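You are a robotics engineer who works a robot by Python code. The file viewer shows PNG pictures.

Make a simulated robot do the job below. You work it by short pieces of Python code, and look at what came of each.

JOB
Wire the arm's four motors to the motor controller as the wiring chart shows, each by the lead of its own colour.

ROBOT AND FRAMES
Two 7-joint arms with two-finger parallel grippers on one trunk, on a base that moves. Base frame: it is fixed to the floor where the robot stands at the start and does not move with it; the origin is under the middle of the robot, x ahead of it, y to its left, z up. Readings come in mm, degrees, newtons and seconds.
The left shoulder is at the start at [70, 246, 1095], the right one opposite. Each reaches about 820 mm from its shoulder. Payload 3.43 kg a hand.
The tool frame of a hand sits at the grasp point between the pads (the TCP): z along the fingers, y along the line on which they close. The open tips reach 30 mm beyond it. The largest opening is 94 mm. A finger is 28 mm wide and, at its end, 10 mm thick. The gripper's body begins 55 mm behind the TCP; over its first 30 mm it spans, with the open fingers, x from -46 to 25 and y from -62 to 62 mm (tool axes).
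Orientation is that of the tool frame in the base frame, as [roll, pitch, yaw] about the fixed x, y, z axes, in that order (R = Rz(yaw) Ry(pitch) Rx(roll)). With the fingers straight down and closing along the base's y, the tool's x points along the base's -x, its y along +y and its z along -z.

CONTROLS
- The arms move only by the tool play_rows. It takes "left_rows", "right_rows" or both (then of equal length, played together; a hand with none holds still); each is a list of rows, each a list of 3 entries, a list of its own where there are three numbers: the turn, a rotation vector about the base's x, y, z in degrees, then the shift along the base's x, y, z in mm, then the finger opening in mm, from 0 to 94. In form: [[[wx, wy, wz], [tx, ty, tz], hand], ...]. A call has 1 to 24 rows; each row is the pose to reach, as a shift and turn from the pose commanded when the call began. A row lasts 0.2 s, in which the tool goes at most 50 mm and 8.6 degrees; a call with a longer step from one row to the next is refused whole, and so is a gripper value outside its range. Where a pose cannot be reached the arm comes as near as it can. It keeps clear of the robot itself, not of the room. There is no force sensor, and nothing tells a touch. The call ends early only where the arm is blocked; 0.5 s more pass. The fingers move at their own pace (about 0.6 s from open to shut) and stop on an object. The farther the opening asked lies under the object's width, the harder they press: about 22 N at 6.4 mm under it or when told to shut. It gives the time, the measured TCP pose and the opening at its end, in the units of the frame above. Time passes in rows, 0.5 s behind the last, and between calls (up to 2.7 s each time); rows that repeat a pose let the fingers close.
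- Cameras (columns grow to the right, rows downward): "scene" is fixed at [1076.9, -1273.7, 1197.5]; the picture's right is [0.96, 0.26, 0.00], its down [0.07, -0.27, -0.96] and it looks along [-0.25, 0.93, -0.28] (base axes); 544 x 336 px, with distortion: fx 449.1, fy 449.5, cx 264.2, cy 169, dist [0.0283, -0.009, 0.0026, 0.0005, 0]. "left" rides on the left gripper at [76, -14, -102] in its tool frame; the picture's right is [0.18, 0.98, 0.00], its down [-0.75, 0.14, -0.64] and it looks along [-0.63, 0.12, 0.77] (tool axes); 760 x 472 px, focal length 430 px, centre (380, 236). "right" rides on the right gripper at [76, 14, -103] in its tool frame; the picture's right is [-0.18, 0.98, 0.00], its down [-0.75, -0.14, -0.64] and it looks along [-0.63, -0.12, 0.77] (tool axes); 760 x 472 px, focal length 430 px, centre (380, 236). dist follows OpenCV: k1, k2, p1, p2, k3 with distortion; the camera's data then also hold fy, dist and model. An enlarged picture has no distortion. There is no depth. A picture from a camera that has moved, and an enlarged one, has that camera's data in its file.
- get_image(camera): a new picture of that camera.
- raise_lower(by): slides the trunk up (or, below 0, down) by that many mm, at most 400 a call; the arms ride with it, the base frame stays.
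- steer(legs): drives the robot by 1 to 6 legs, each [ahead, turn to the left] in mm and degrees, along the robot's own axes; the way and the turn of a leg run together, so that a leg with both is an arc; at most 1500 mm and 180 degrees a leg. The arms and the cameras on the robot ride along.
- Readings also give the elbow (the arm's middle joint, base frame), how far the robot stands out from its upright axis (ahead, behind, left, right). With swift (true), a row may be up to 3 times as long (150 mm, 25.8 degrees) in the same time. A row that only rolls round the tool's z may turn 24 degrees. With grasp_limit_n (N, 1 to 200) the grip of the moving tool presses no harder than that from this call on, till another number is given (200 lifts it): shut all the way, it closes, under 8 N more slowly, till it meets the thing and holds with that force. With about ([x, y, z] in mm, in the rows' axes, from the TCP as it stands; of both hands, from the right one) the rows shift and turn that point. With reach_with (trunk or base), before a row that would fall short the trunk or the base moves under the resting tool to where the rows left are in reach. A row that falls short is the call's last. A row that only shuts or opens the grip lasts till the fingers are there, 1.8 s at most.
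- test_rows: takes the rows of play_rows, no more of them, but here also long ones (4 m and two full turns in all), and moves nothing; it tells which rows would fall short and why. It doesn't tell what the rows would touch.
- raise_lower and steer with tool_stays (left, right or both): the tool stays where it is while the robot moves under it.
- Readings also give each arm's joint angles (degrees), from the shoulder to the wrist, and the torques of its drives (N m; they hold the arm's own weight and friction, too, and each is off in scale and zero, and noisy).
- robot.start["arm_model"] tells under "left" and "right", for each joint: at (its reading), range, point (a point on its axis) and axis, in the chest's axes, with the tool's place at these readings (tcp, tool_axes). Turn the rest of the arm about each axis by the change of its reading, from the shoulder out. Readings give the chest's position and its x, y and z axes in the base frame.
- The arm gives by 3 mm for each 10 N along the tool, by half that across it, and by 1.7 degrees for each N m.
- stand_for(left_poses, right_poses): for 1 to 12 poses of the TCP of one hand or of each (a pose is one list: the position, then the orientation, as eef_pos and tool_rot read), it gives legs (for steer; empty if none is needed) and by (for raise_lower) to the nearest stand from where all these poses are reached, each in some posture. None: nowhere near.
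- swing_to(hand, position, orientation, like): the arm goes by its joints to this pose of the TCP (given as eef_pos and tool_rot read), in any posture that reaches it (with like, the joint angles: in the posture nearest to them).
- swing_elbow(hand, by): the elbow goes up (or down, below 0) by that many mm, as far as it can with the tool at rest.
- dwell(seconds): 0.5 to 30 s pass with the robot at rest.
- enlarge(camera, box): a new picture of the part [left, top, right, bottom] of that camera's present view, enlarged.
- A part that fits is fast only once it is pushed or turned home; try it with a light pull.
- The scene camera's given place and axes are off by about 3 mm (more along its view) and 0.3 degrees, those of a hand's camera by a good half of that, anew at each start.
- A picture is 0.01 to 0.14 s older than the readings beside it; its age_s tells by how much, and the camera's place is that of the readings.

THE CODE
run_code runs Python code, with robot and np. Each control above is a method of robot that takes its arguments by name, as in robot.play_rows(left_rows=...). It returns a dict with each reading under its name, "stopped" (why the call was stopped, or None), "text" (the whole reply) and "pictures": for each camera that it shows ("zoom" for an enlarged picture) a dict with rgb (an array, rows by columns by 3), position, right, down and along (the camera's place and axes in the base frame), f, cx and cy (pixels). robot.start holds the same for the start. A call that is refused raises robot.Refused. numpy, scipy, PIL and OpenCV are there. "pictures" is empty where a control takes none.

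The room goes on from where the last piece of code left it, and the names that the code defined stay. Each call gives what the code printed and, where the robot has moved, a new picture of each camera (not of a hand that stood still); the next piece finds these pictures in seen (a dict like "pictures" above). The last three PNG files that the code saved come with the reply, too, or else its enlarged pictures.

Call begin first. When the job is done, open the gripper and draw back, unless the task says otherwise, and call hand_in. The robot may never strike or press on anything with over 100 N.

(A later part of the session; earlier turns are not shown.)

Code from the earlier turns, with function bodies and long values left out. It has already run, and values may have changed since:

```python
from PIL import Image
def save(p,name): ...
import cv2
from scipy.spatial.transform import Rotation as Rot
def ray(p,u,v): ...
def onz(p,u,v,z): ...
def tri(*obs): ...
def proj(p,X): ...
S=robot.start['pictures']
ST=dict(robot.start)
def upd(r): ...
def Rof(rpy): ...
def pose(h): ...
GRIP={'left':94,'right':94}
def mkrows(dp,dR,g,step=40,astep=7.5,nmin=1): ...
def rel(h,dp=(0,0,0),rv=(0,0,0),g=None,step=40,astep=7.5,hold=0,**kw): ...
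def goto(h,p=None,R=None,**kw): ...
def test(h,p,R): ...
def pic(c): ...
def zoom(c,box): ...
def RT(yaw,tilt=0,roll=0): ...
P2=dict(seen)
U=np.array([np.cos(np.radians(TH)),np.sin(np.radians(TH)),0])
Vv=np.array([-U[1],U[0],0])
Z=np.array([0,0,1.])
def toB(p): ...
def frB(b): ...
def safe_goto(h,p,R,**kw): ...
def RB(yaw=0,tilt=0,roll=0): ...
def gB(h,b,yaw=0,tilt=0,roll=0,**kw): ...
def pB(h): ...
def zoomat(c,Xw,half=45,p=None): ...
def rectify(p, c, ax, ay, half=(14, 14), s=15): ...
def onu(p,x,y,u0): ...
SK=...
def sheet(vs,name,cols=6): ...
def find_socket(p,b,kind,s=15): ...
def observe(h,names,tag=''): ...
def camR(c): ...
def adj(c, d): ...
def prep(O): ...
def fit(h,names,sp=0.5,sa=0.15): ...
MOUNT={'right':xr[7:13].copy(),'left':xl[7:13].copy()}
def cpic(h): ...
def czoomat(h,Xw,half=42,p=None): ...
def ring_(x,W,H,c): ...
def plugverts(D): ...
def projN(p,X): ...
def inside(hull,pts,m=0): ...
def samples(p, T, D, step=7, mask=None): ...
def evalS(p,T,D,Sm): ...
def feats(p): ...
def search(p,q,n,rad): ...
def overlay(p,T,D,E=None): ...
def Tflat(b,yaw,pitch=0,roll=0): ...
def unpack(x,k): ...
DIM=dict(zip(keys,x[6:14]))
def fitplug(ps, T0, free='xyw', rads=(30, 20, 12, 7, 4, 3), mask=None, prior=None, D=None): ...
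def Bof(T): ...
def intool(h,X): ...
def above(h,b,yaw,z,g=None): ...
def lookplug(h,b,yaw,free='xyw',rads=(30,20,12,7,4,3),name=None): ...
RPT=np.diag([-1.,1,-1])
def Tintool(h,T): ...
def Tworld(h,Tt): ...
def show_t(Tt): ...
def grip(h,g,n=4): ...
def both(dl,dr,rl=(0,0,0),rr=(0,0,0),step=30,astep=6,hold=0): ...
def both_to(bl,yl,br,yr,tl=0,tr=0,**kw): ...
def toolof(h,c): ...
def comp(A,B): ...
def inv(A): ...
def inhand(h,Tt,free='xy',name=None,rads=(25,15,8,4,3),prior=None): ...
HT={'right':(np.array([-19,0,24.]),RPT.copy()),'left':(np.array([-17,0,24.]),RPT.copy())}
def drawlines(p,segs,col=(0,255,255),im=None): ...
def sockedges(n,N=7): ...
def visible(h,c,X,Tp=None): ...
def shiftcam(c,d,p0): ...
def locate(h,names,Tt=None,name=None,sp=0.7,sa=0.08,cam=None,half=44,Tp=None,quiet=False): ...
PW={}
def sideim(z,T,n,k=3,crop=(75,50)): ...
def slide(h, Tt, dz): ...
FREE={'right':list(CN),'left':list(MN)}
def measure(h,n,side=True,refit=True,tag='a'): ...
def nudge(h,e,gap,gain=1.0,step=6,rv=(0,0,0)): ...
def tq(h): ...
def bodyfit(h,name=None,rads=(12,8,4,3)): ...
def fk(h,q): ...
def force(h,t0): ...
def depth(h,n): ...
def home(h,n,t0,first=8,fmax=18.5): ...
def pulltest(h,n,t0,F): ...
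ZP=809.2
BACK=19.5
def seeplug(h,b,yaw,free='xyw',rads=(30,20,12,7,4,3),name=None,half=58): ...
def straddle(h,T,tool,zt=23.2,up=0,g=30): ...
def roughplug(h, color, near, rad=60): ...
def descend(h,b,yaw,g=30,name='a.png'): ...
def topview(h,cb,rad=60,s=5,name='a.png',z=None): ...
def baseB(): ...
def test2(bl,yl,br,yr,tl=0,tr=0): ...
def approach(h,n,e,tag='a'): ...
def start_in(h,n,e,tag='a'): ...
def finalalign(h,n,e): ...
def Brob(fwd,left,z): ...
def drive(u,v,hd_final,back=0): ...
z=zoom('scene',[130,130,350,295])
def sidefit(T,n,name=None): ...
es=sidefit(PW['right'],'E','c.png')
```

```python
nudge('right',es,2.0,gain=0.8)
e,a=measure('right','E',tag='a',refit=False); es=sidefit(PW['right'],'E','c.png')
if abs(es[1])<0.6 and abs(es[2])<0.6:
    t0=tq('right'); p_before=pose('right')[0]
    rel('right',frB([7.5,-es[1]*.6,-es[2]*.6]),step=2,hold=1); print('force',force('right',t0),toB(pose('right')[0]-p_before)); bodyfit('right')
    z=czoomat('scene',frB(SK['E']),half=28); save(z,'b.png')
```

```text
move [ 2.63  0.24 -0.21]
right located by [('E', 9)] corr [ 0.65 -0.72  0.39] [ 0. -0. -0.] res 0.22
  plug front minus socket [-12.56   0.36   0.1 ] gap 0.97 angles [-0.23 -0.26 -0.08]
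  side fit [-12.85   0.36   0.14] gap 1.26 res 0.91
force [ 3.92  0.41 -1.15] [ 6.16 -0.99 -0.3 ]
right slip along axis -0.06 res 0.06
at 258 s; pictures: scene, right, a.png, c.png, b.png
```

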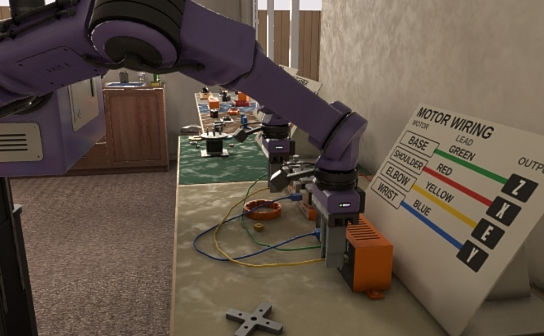

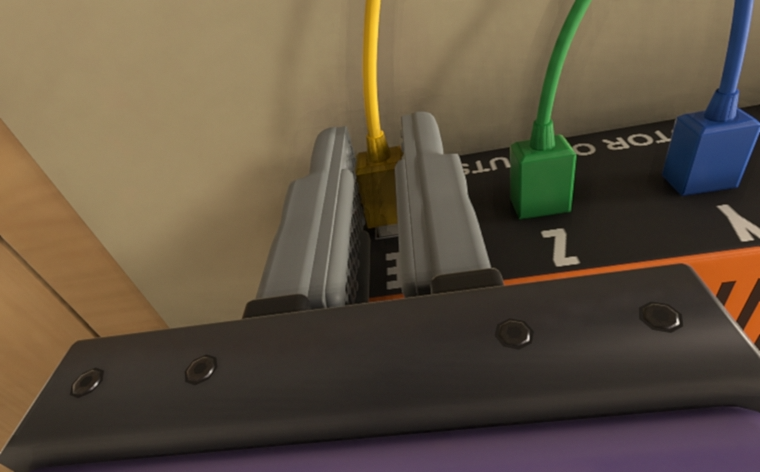

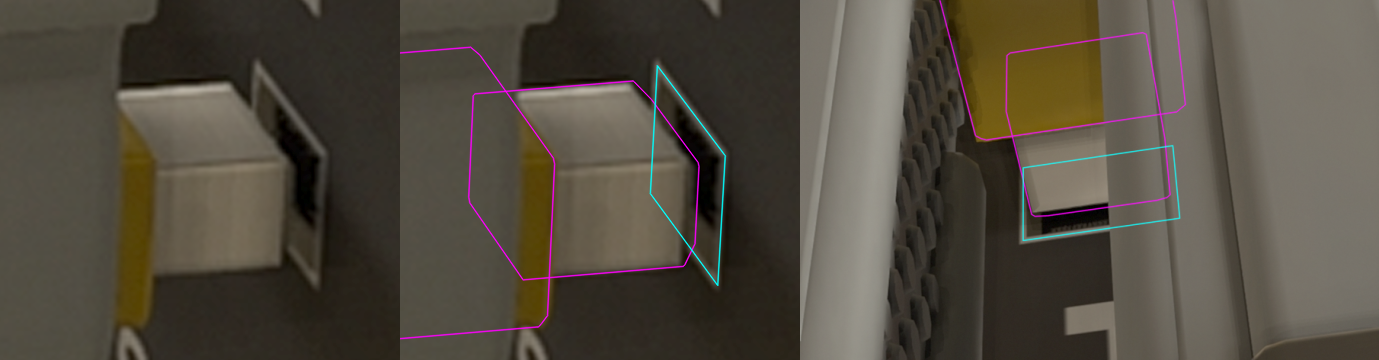

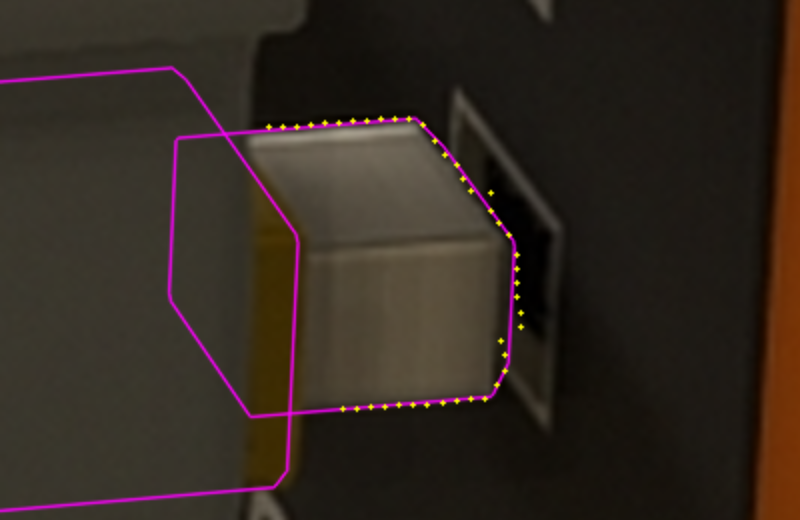

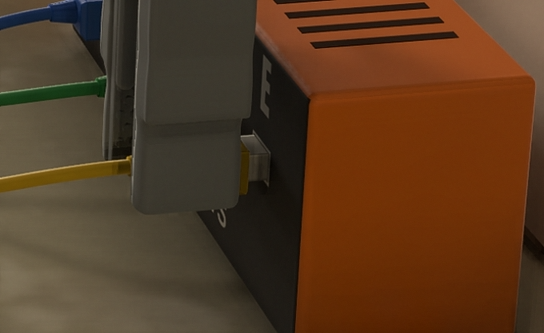

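```python
NB={'E':'Z','X':'Y','ELBOW':'WRIST','SHOULDER':'ELBOW'}
def depth(h,n,name=None):
    nb=NB[n]; T0=Tflat(SK[nb],0.1); z=czoomat(h,T0[0]-T0[1][:,0]*12,62)
    Tp=comp(toolof(h,z),HT[h]); c=cpic(h)
    def mask(part,X): return part==0 and visible(h,c,T0[0]+T0[1]@X)
    T,m,ims=fitplug([z],T0,'xyz',(20,12,7,4,3),mask=mask,prior=[1,1,0.35])
    if name: Image.fromarray(ims[0]).save(name)
    return toB(Tp[0]-(T[0]-T0[0]))-SK[n]
print(depth('right','E','b.png'))
F,e=home('right','E',t0,first=8,fmax=17.5)
z=czoomat('scene',frB(SK['E']),half=28); save(z,'a.png')
```

```text
[-6.33  0.38 -0.16]
force [10.47  1.95 -2.88] pos [-0.53  0.37  0.08]
force [13.19  0.97 -1.77] pos [ 0.13  0.35 -0.03]
force [17.6   1.26 -2.82] pos [ 0.15  0.34 -0.04]
right slip along axis -0.31 res 0.4
at 260 s; pictures: scene, right, b.png, a.png
```

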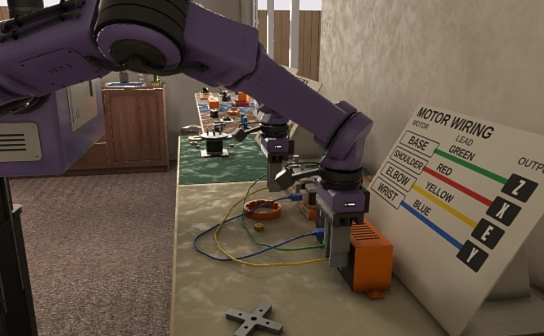

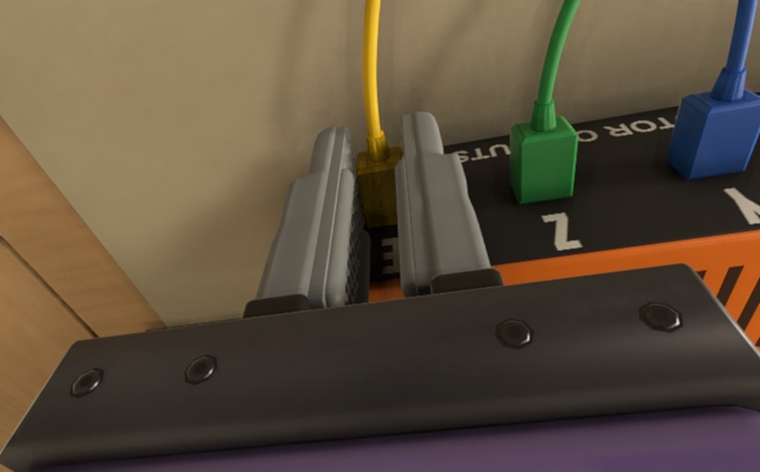

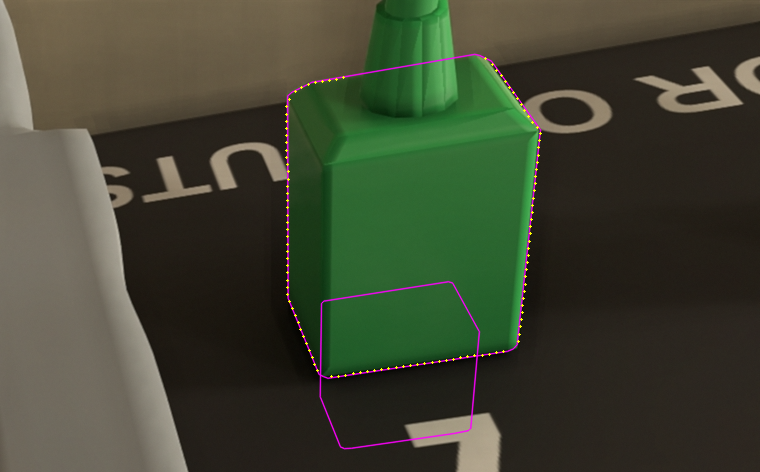

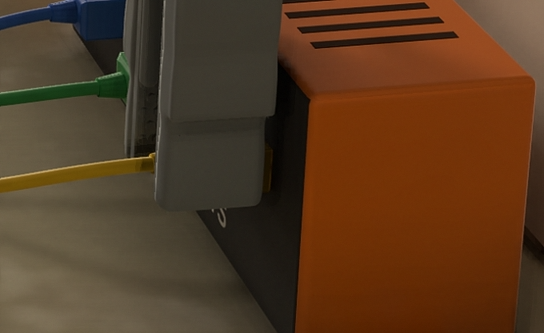

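```python
pulltest('right','E',t0,F)
grip('right',28)
rel('right',frB([-3,0,25]),step=8); rel('right',frB([-40,0,70]),step=25)
FREE['right'].remove('E')
z=czoomat('scene',frB([672,-917,849]),half=28); save(z,'b.png')
gB('right',[510,-950,1040],0,0)
e,a=measure('left','ELBOW',tag='a',side=False)
nudge('left',e,6)
e,a=measure('left','ELBOW',tag='a'); es=sidefit(PW['left'],'ELBOW','c.png'); print('by neighbour',depth('left','ELBOW'))
```

```text
unloaded [ 0.83  1.12 -1.94] [ 0.21  0.37 -0.07]
pull [-5.55 -0.45  0.57] [0.2  0.35 0.07]
right slip along axis -0.29 res 0.09
neutral [ 0.95 -0.77  0.38] [ 0.21  0.36 -0.04]
left in hand [-18.83   0.39  23.    -0.     0.     0.  ] res 0.46
left located by [('SHOULDER', 17), ('ELBOW', 11)] corr [-1.24  0.76  0.4 ] [-0.02  0.01  0.02] res 0.42
  plug front minus socket [-28.92   0.8    1.24] gap 17.33 angles [-0.07  0.08  0.27]
  move [11.33 -0.8  -1.24]
left in hand [-18.82   0.42  23.    -0.     0.    -0.  ] res 0.45
left located by [('SHOULDER', 28), ('ELBOW', 10)] corr [0.62 0.27 0.57] [-0.04  0.01  0.09] res 0.76
  plug front minus socket [-17.74   0.29  -0.1 ] gap 6.14 angles [-0.06  0.14  0.2 ]
  side fit [-18.61   0.29   0.35] gap 7.02 res 0.43
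by neighbour [-19.35   1.06   1.5 ]
at 269 s; pictures: scene, right, left, b.png, a.png, c.png
```

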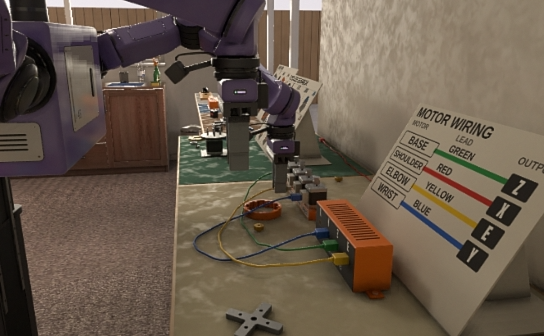

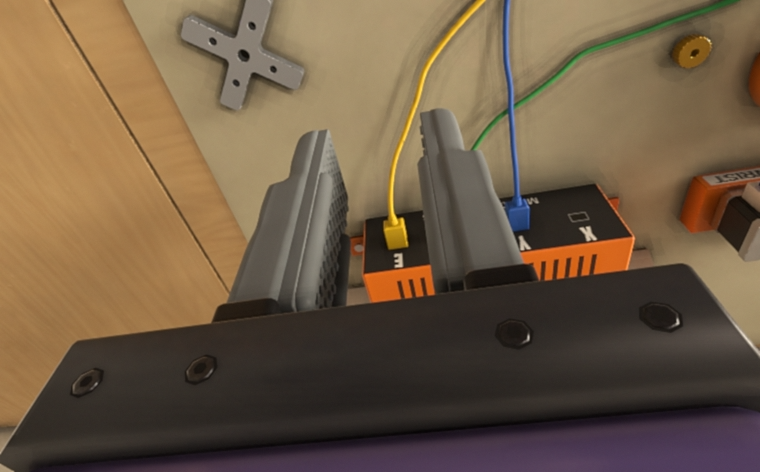

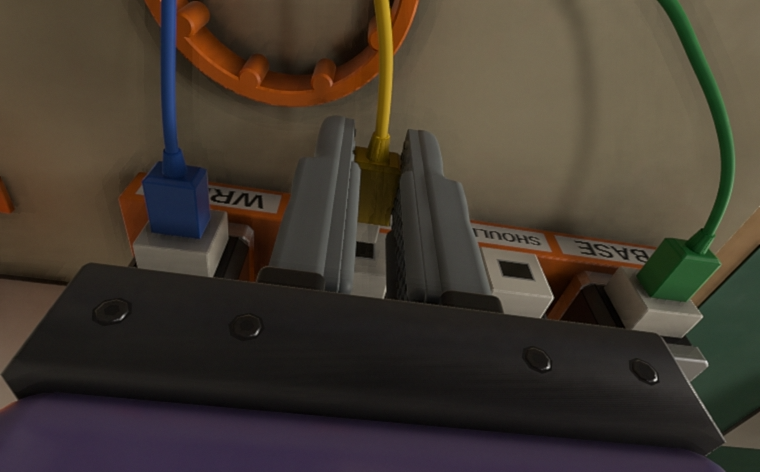

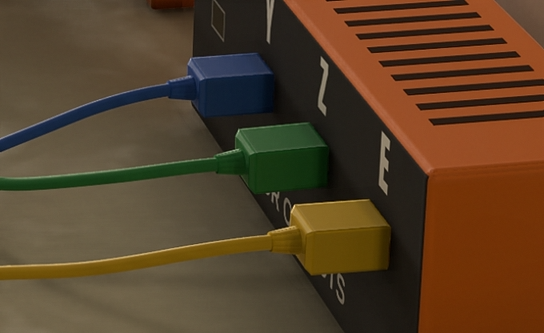

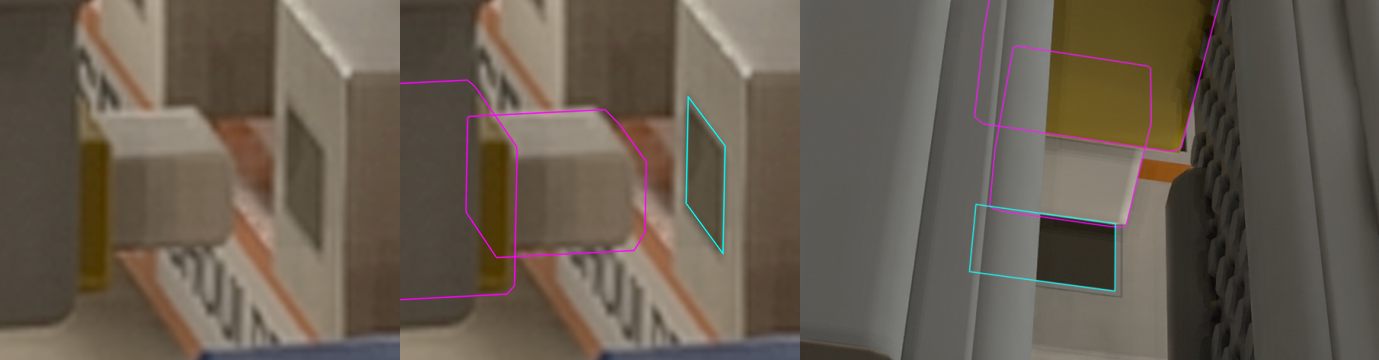

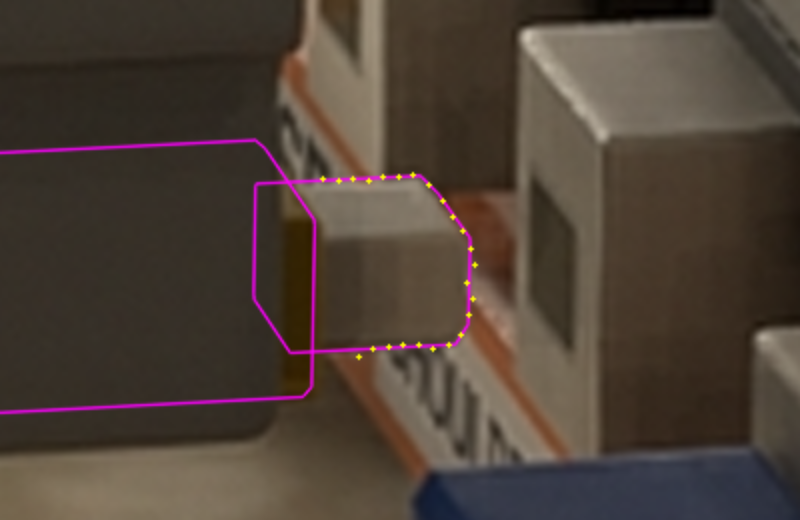

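```python
HT['left']=slide('left',HT['left'],-0.6)
e,a=measure('left','ELBOW',side=False,refit=False)
e,ok=finalalign('left','ELBOW',e)
es=sidefit(PW['left'],'ELBOW','c.png')
if ok and abs(es[2])<0.7: t0,e=start_in('left','ELBOW',e)
```

```text
left located by [('SHOULDER', 28), ('ELBOW', 10)] corr [0.6  0.27 0.58] [-0.04  0.01  0.09] res 0.73
  plug front minus socket [-18.27   0.19   0.52] gap 6.68 angles [-0.07  0.14  0.2 ]
  move [ 5.38 -0.16 -0.44]
left located by [('SHOULDER', 28), ('ELBOW', 5)] corr [-0.47  0.28  0.25] [-0.03  0.01  0.08] res 0.75
  plug front minus socket [-13.4   -0.09   0.75] gap 1.81 angles [-0.1   0.03  0.15]
  move [ 0.51  0.07 -0.64]
left located by [('SHOULDER', 28), ('ELBOW', 5)] corr [-0.49  0.25  0.17] [-0.04  0.01  0.08] res 0.74
  plug front minus socket [-13.33  -0.21   0.71] gap 1.74 angles [-0.09  0.01  0.17]
  move [ 0.44  0.18 -0.61]
left located by [('SHOULDER', 28), ('ELBOW', 5)] corr [-0.34  0.13  0.26] [-0.03  0.01  0.06] res 0.75
  plug front minus socket [-12.    -0.42   0.3 ] gap 0.41 angles [-0.02  0.08  0.24]
  side fit [-12.24  -0.42   0.06] gap 0.65 res 0.49
force [ 3.56  0.32 -2.29]
left slip along axis -0.1 res 0.0
left located by [('SHOULDER', 28), ('ELBOW', 5)] corr [-0.69  1.11  1.97] [-0.    0.03  0.03] res 1.1
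  plug front minus socket [-6.9   0.05  0.05] gap -4.69 angles [-0.21  0.11  0.22]
at 272 s; pictures: scene, left, c.png, a.png
```

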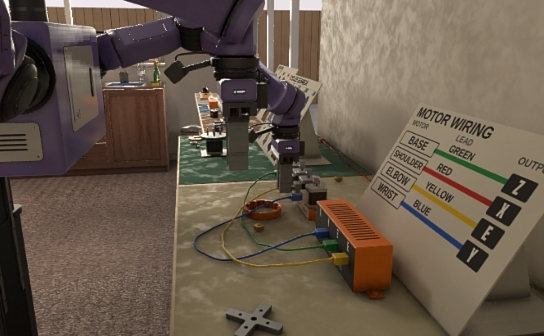

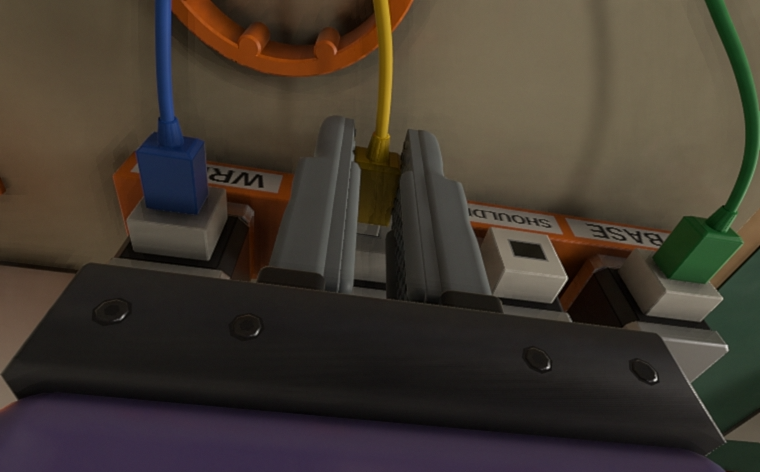

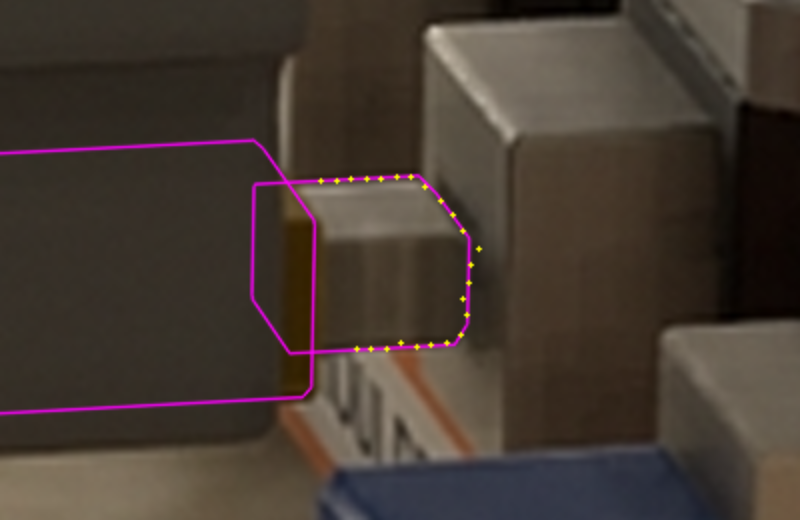

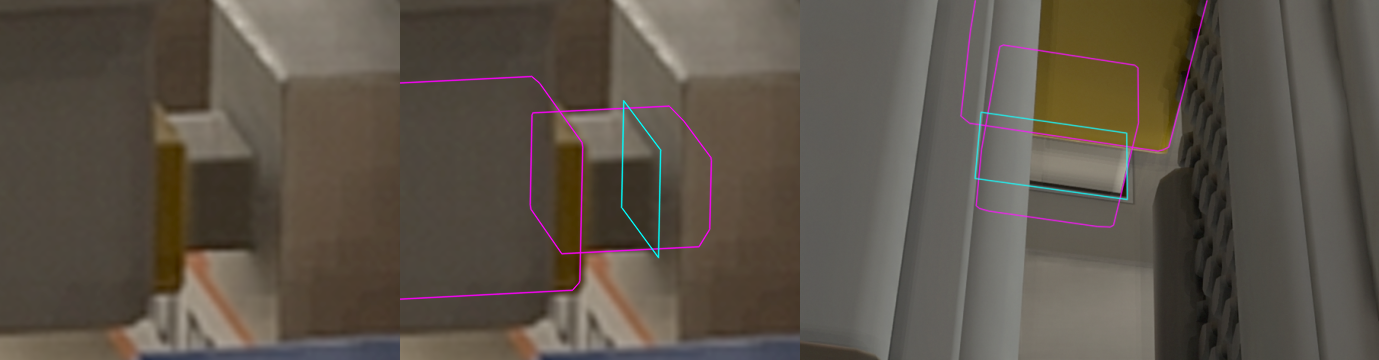

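```python
print(depth('left','ELBOW'))
F,e=home('left','ELBOW',t0,first=8,fmax=17.5)
e2,a=measure('left','ELBOW',refit=False,tag='a')
```

```text
[-8.38  0.96  1.83]
force [ 8.16 -0.71 -1.87] pos [-2.37  0.98  1.84]
force [11.63 -1.47 -1.79] pos [-1.66  1.    2.1 ]
force [14.65 -2.38 -2.31] pos [-1.66  0.98  2.12]
force [19.13 -2.25 -1.43] pos [-1.45  0.88  1.83]
left slip along axis -0.02 res 0.04
left located by [('SHOULDER', 28)] corr [-1.54 -0.68  1.3 ] [-0.    0.03  0.02] res 0.49
  plug front minus socket [-0.83 -0.81  1.34] gap -10.76 angles [-0.2   1.01  0.3 ]
at 275 s; pictures: scene, left, a.png
```

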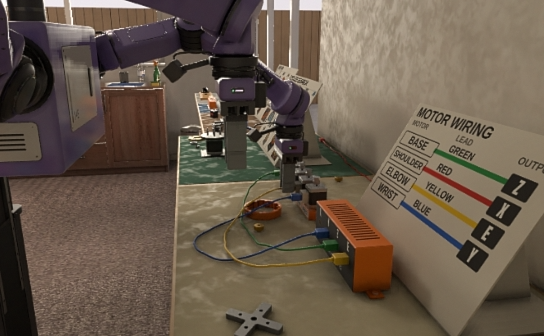

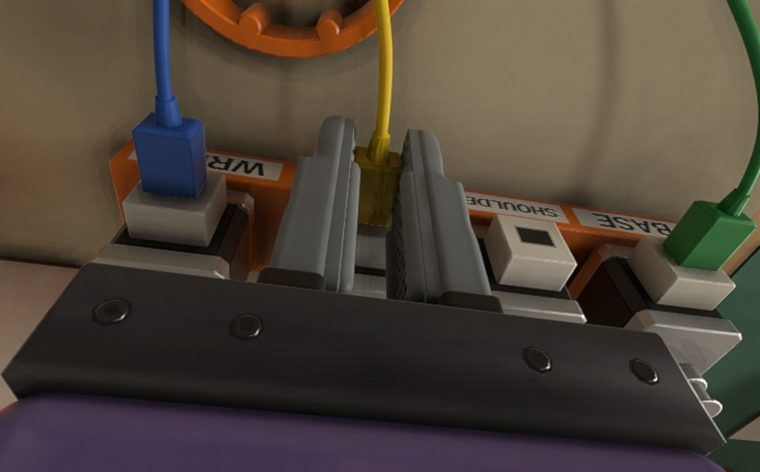

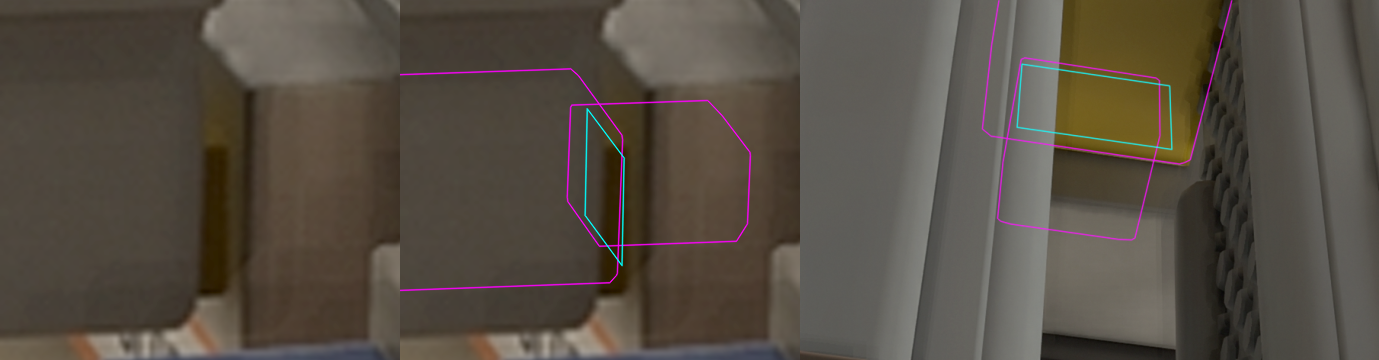

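```python
pulltest('left','ELBOW',t0,F)
grip('left',28)
rel('left',frB([-3,0,25]),step=8); rel('left',frB([-30,0,80]),step=25)
FREE['left'].remove('ELBOW')
gB('right',[500,-900,1060],0,0)
gB('left',[600,-500,1020],-80,0)
z=czoomat('scene',frB([672,-600,849]),half=28); save(z,'b.png')
c=cpic('left'); Tt=toolof('left',c)
for uv in[(85,263),(662,333),(0,372),(722,443)]:
    o,d=ray(c,*uv); o=Tt[1].T@(o-Tt[0]); d=Tt[1].T@d; print('rail',o+d*(25-o[0])/d[0])
p,R=pose('left'); z=czoomat('scene',p+Z*90,half=60)
im,xs,ys=rectify(z,p+Z*90,U,-Z,(110,130),3); im=im.copy()
for dx in(-60,-45,0,45,60): cv2.line(im,(int((dx+110)*3),0),(int((dx+110)*3),779),(255,0,0),1)
Image.fromarray(im).save('a.png')
```

```text
unloaded [ 3.48  1.47 -2.57] [-1.31  0.9   1.75]
pull [-2.19  2.78 -1.83] [-1.53  0.95  1.75]
left slip along axis -0.0 res 0.0
neutral [-1.88  2.19 -1.5 ] [-1.43  0.87  1.61]
rail [ 25.   -46.06 -58.03]
rail [ 25.    46.84 -57.42]
rail [ 25.   -46.28 -75.9 ]
rail [ 25.    45.46 -76.27]
at 285 s; pictures: scene, right, left, b.png, a.png
```

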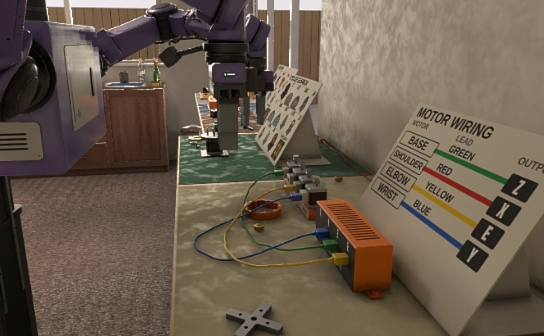

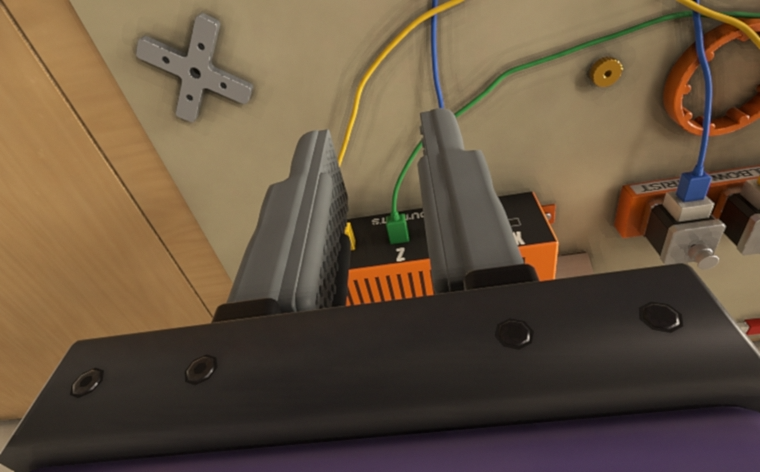

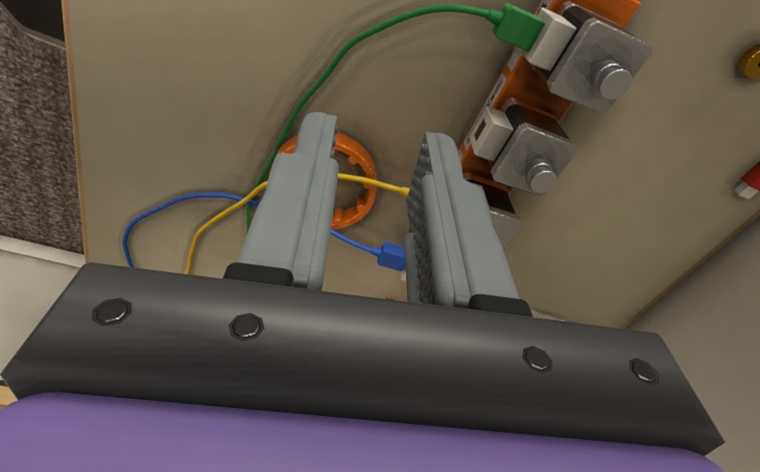

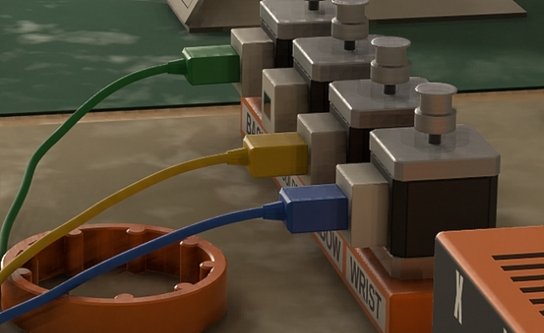

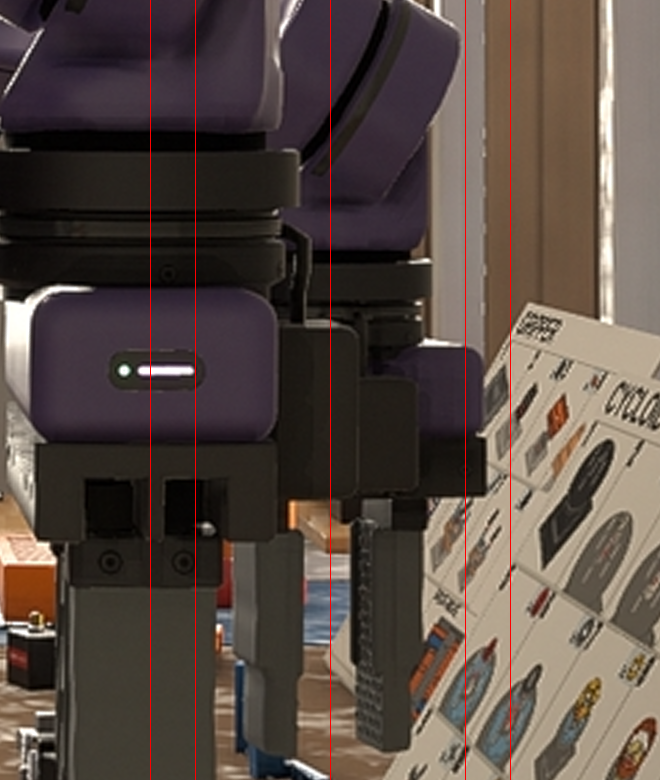

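```python
cs=adj(S['scene'],MOUNT['scene']); cl=adj(P2['left'],MOUNT['left'])
zz=czoomat('scene',frB([990,280,900]),half=50); save(zz,'a.png')
def vline(obs):
    A=[];b=[]
    for p,u,v in obs:
        o,d=ray(p,u,v); o=toB(o); d=toB(d); n=np.array([-d[1],d[0]]); n/=np.linalg.norm(n); A.append(n); b.append(n@o[:2])
    return np.linalg.lstsq(np.array(A),np.array(b),rcond=None)[0]
print('wall end',vline([(cs,319.5,110),(cl,700,318),(cl,758,417)]))
print(toB(onz(cpic('left'),627,327,803)),toB(onz(cpic('left'),758,210,803)))
def RW(yaw,tilt,lean):
    # lean: top of the hand toward the robot, about the bench's v axis
    return Rot.from_rotvec(Vv*(-lean),degrees=True)*RB(yaw,tilt)
print(toB(RW(-90,0,12).as_matrix()[:,2]))
def P6d(b,R): return list(map(float,np.r_[frB(b),R.as_euler('xyz',degrees=True)]))
poses=[P6d([940,-488,833],RW(-90,0,12)),P6d([925,-480,930],RW(-90,0,12)),P6d([900,-400,1250],RW(-40,45,0)),P6d([880,-350,1440],RW(0,70,0))]
r=robot.stand_for(left_poses=poses); print(r['text'])
```

```text
wall end [1004.21  271.13]
[ 993.84 -703.14  803.  ] [ 986.65 -522.38  803.  ]
[ 0.21  0.   -0.98]
legs: [[225.0, 0.0]]
by: 0.0
at 285 s; pictures: scene, a.png
```

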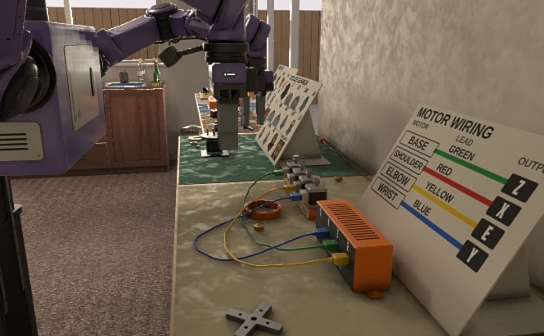

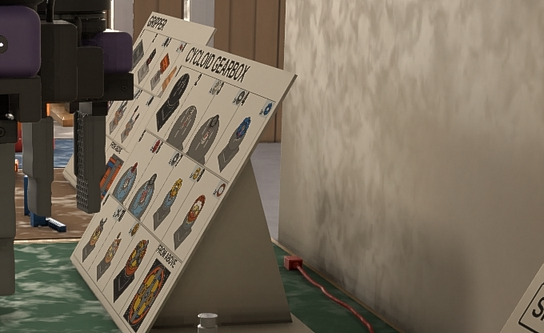

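```python
gB('left',[560,-480,1080],-30,0)
r=gB('right',[370,-860,960],45,0)
PU=cpic('right')
im=np.clip(255*(PU['rgb']/255.)**0.6,0,255).astype(np.uint8); Image.fromarray(im).save('a.png')
```

```text
NOT MOVED: right hand would fall short: row 3, 4 (row 3: joint 4 at its end (1 is at the shoulder); short by 19.0 mm and 5.0 degrees; the last pose is in reach with the trunk moved by -150.0 mm; with reach_with the robot looks for a place from which the rows are in reach)
at 287 s; pictures: scene, left, a.png
```

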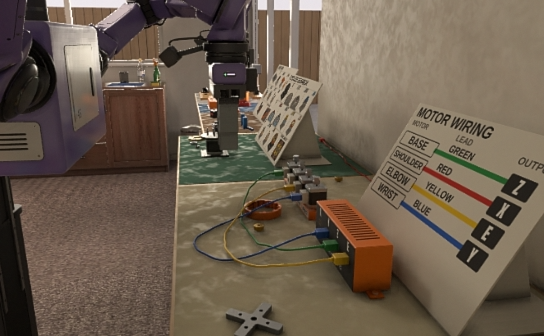

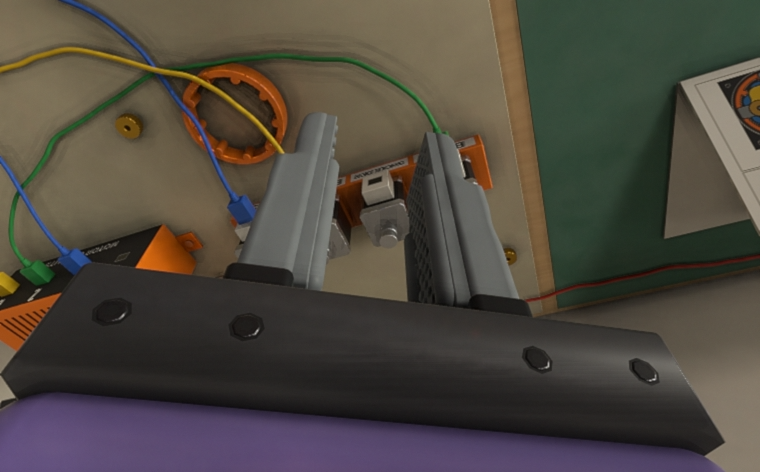

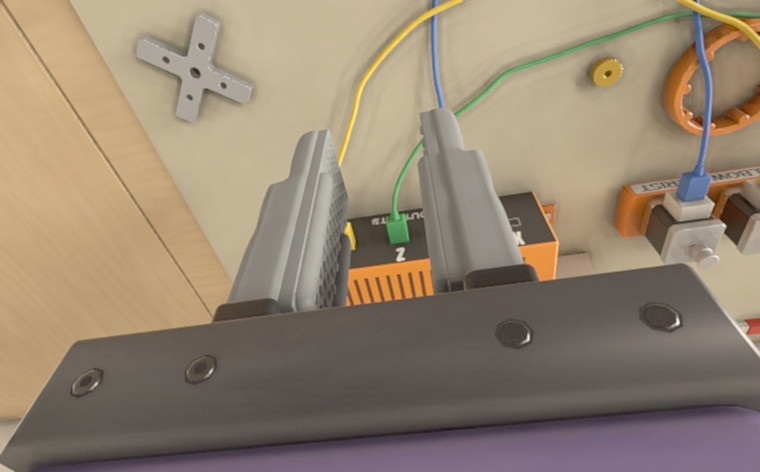

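```python
gB('left',[540,-480,1060],0,-10,g=94); gB('right',[520,-900,1060],0,-10,g=94)
r=upd(robot.steer(legs=[[-260,0]])); print(baseB(),ST['stands out'])
PU={h:cpic(h) for h in('left','right')}
Image.fromarray(np.vstack([np.clip(255*(PU[h]['rgb']/255.)**0.6,0,255).astype(np.uint8)[::-1,::-1] for h in PU])).save('a.png')
```

```text
[-141.9  -668.46   -2.5 ] [508.0, 272.0, 524.0, 508.0]
at 292 s; pictures: scene, right, left, a.png
```

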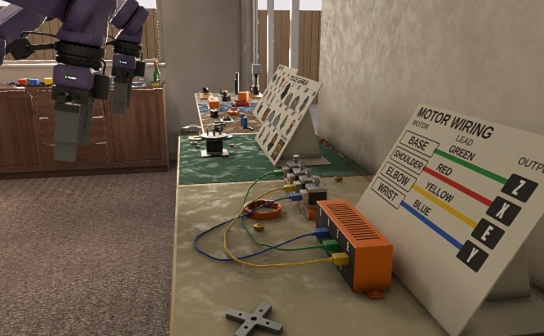

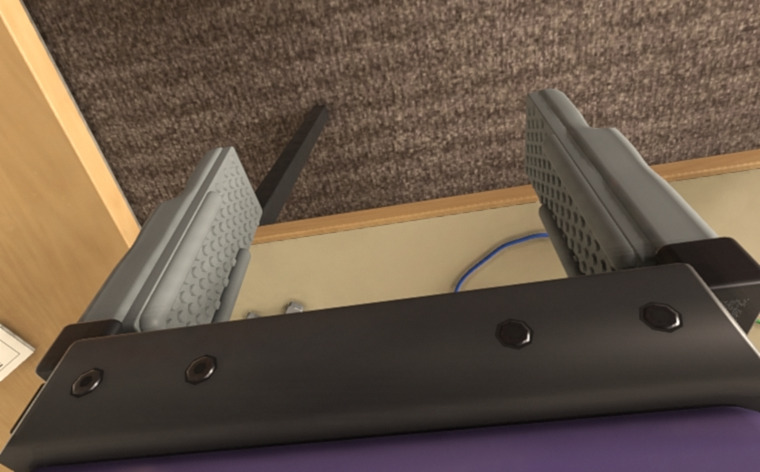

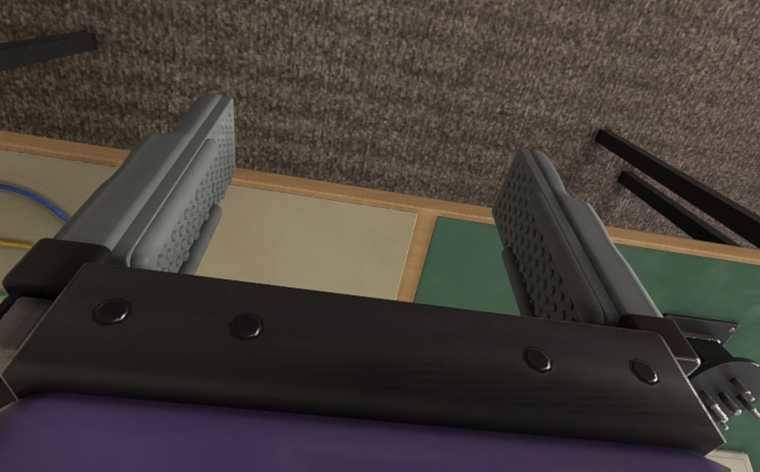

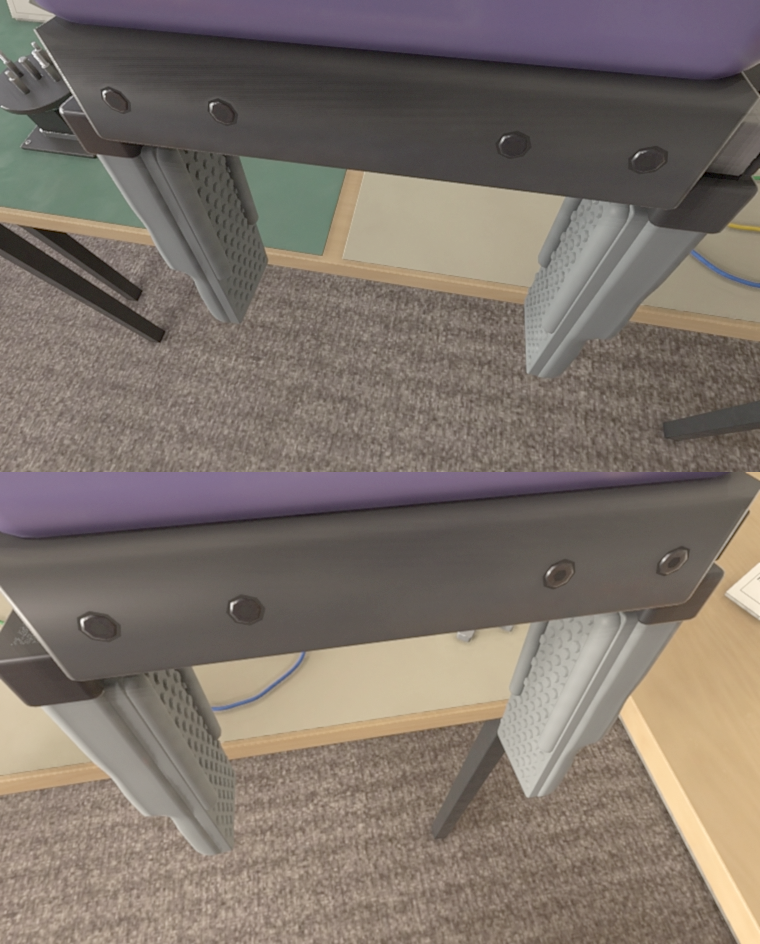

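```python
print('legs',toB(onz(PU['left'],601,135,0)),toB(onz(PU['left'],92,42,0)),toB(onz(PU['right'],323,107,0)))
r=upd(robot.raise_lower(by=60))
hd=baseB()[2]
gB('left',Brob(370,260,1200),hd+15,0,g=30); gB('right',Brob(400,-220,1200),hd-20,0,g=40)
r=drive(110,-290,0)
print(pB('left'),pB('right'),ST['chest position'])
poses=[P6d([946,-488,833],RW(-90,0,8)),P6d([930,-480,930],RW(-90,0,10)),P6d([910,-430,1200],RW(-50,45,0)),P6d([900,-370,1450],RW(-30,65,0))]
r=robot.stand_for(right_poses=poses); print(r['text'])
```

```text
legs [454.56 243.28   0.  ] [  462.95 -1109.83     0.  ] [  449.83 -1109.4      0.  ]
[[0, 58.86524386802924], [454.61154986430864, 0], [0, -56.36524386802924]] [ 105.2  -292.35   -0.1 ] [456.0, 272.0, 570.0, 531.0]
(array([ 478.07,  -32.71, 1203.  ]), array([15. , -0.1,  0.1])) (array([ 506.89, -512.99, 1198.4 ]), array([-20.1,  -0. ,   0.1])) [218.4, -218.6, 1206.1]
legs: [[300.0, 0.0]]
by: 0.0
at 304 s; pictures: scene, right, left
```

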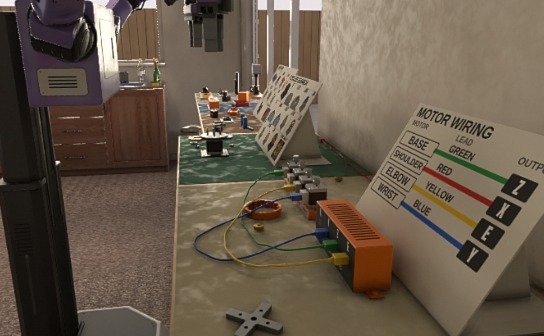

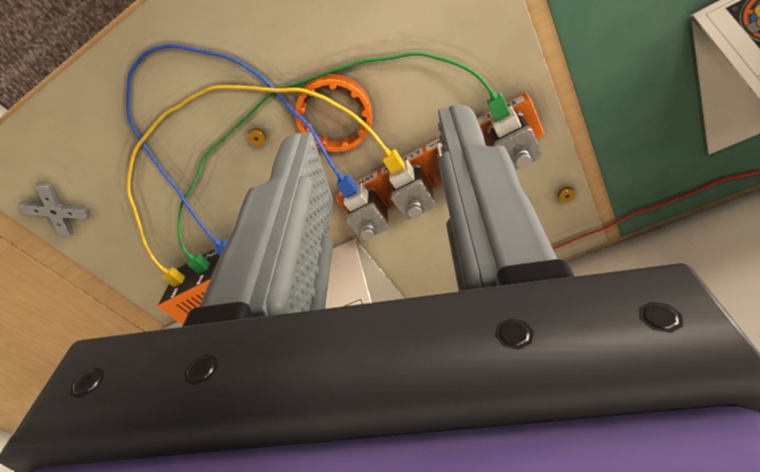

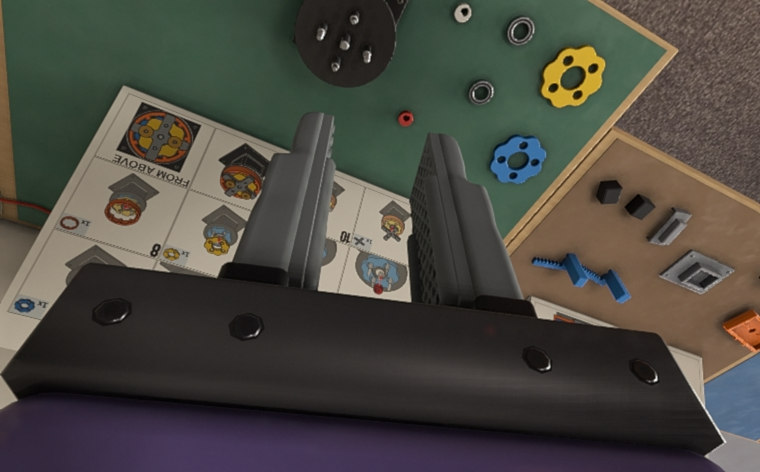

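```python
r=upd(robot.steer(legs=[[195,0],[0,15]])); print(baseB(),pB('left'),pB('right'))
r=robot.stand_for(right_poses=poses); print(r['text'])
def testpath(h,wps):
    p0,R0_=pose(h); rows=[]; pp,Rp=p0,R0_
    for b,R in wps:
        p=frB(b); rv=(R*Rp.inv()).as_rotvec()
        for t in (0.25,.5,.75,1):
            Rt=Rot.from_rotvec(rv*t)*Rp; rows.append([list(map(float,(Rt*R0_.inv()).as_rotvec(degrees=True))),list(map(float,pp+(p-pp)*t-p0)),GRIP[h]])
        pp,Rp=p,R
    return robot.test_rows(**{h+'_rows':rows})['text']
WP=[([850,-480,1050],RW(-90,0,8)),([925,-480,930],RW(-90,0,8)),([946,-488,833],RW(-90,0,8)),([930,-480,930],RW(-90,0,10)),([910,-430,1200],RW(-50,45,0)),([900,-370,1450],RW(-30,65,0))]
print(testpath('right',WP))
```

```text
[ 298.91 -287.24   14.6 ] (array([ 596.02,   55.07, 1202.5 ]), array([29.9, -0.1,  0. ])) (array([ 747.82, -400.24, 1199.3 ]), array([-5.3,  0.1,  0.2]))
legs: [[75.0, 0.0]]
by: 0.0
every row is in reach
at 307 s; pictures: scene, right, left
```

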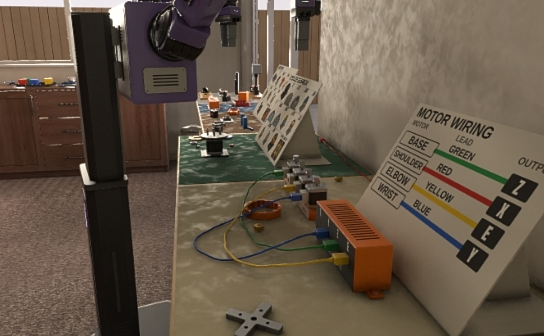

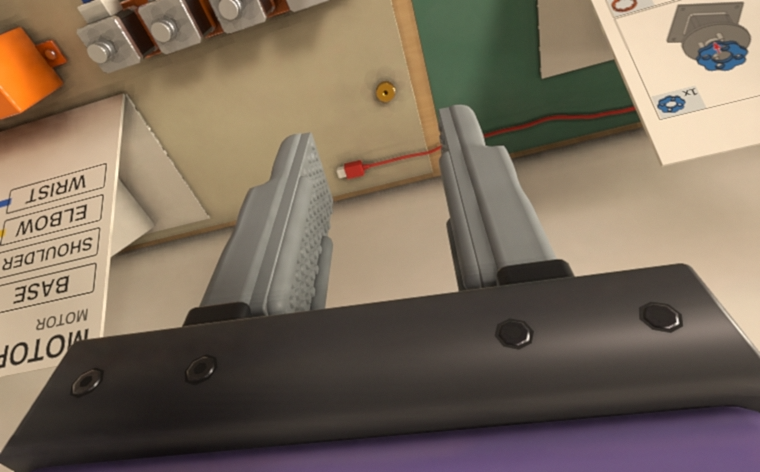

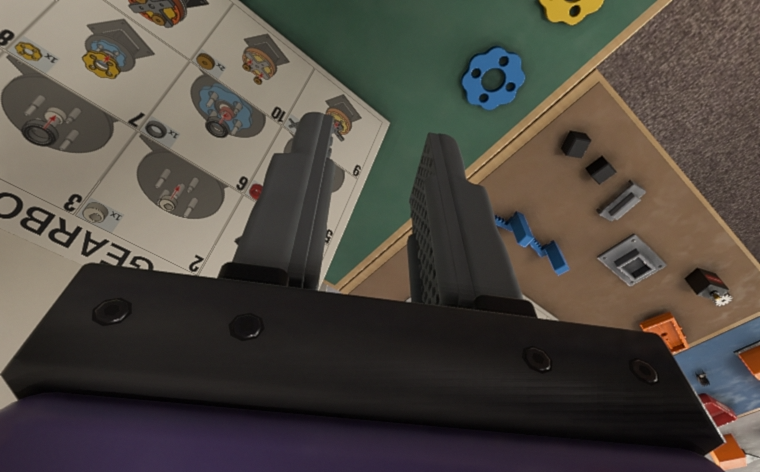

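```python
c=cpic('right'); print('red front',toB(onz(c,345,172,ZP+6)))
safe_goto('right',frB([850,-480,1060]),RW(-90,0,8),step=30)
safe_goto('right',frB([925,-485,920]),RW(-90,0,8),step=20,hold=1)
print(ST['right_joint angles'],toB(ST['right_elbow']))
topview('right',[950,-505],name='a.png')
z=czoomat('scene',frB([940,-485,980]),half=75)
im=drawlines(z,[[frB([1004,-488,803]),frB([1004,-488,1200])]]); Image.fromarray(im).save('b.png')
```

```text
red front [ 949.77 -505.36  815.2 ]
[121.6, 45.1, 28.1, 92.5, -57.2, -56.3, 151.5] [ 675.47 -650.51 1295.4 ]
at 312 s; pictures: scene, right, a.png, b.png
```

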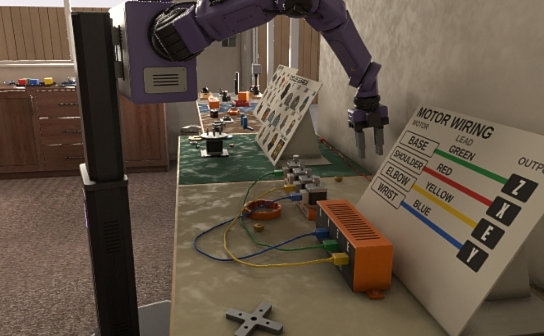

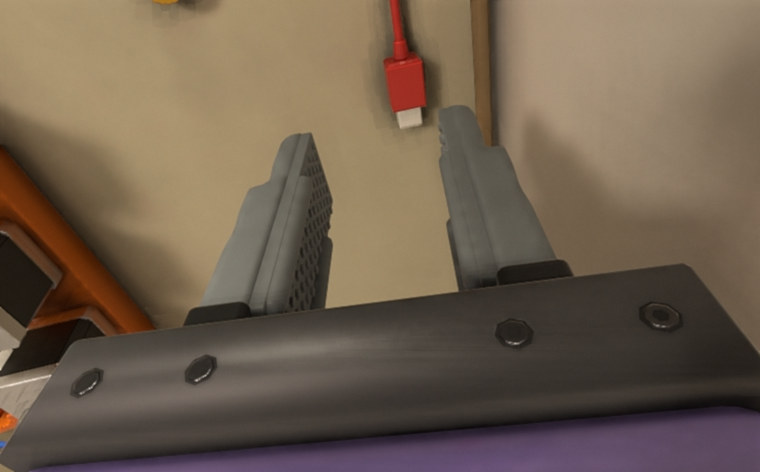

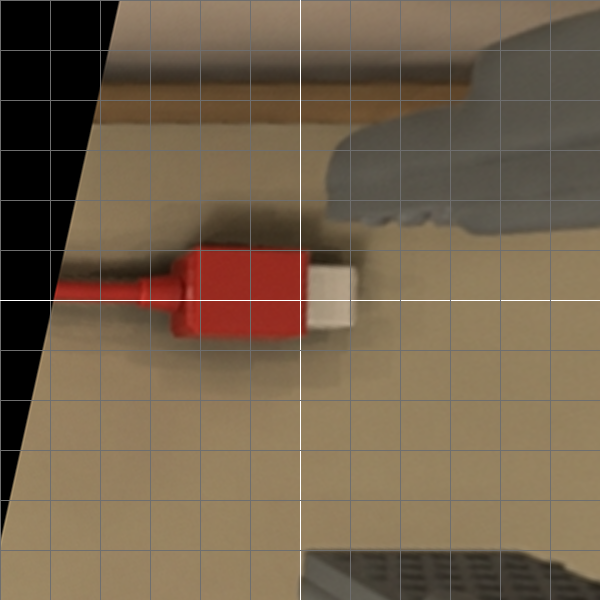

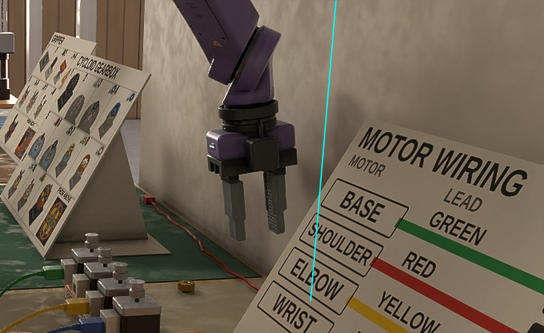

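```python
def straddle_lean(h,T,tool,lean,zt,up=0,g=28):
    Rt=Rot.from_rotvec(Vv*(-lean),degrees=True)*Rot.from_matrix(T[1]@RPT.T); p=T[0]-Rt.apply([-BACK,0.4,zt+up])
    return rel(h,p-tool[0],(Rt*Rot.from_matrix(tool[1]).inv()).as_rotvec(degrees=True),g=g,step=10,hold=1)
T,tool=seeplug('right',[951,-506.5],-91)
t0=tq('right')
straddle_lean('right',T,tool,7,24.7,up=14); b=Bof(T)
T,tool=seeplug('right',b,b[3],rads=(25,15,8,4,3),name='a.png'); print(pB('right'))
z=czoomat('scene',frB([950,-485,930]),half=45)
im=drawlines(z,[[frB([1004,-488,803]),frB([1004,-488,1200])]]); Image.fromarray(im).save('b.png')
```

```text
right plug [ 951.39 -506.38  809.2   -91.71    0.      0.  ] in tool [-19.48  10.75 114.11  -7.95   0.13  -1.39] res 0.41
right plug [ 951.91 -505.1   809.2   -91.44    0.      0.  ] in tool [-20.87   0.62  39.02  -7.21  -0.28   0.01] res 0.49
(array([ 945.65, -485.43,  846.5 ]), array([-91.31,  -0.1 ,   7.2 ]))
at 315 s; pictures: scene, right, a.png, b.png
```

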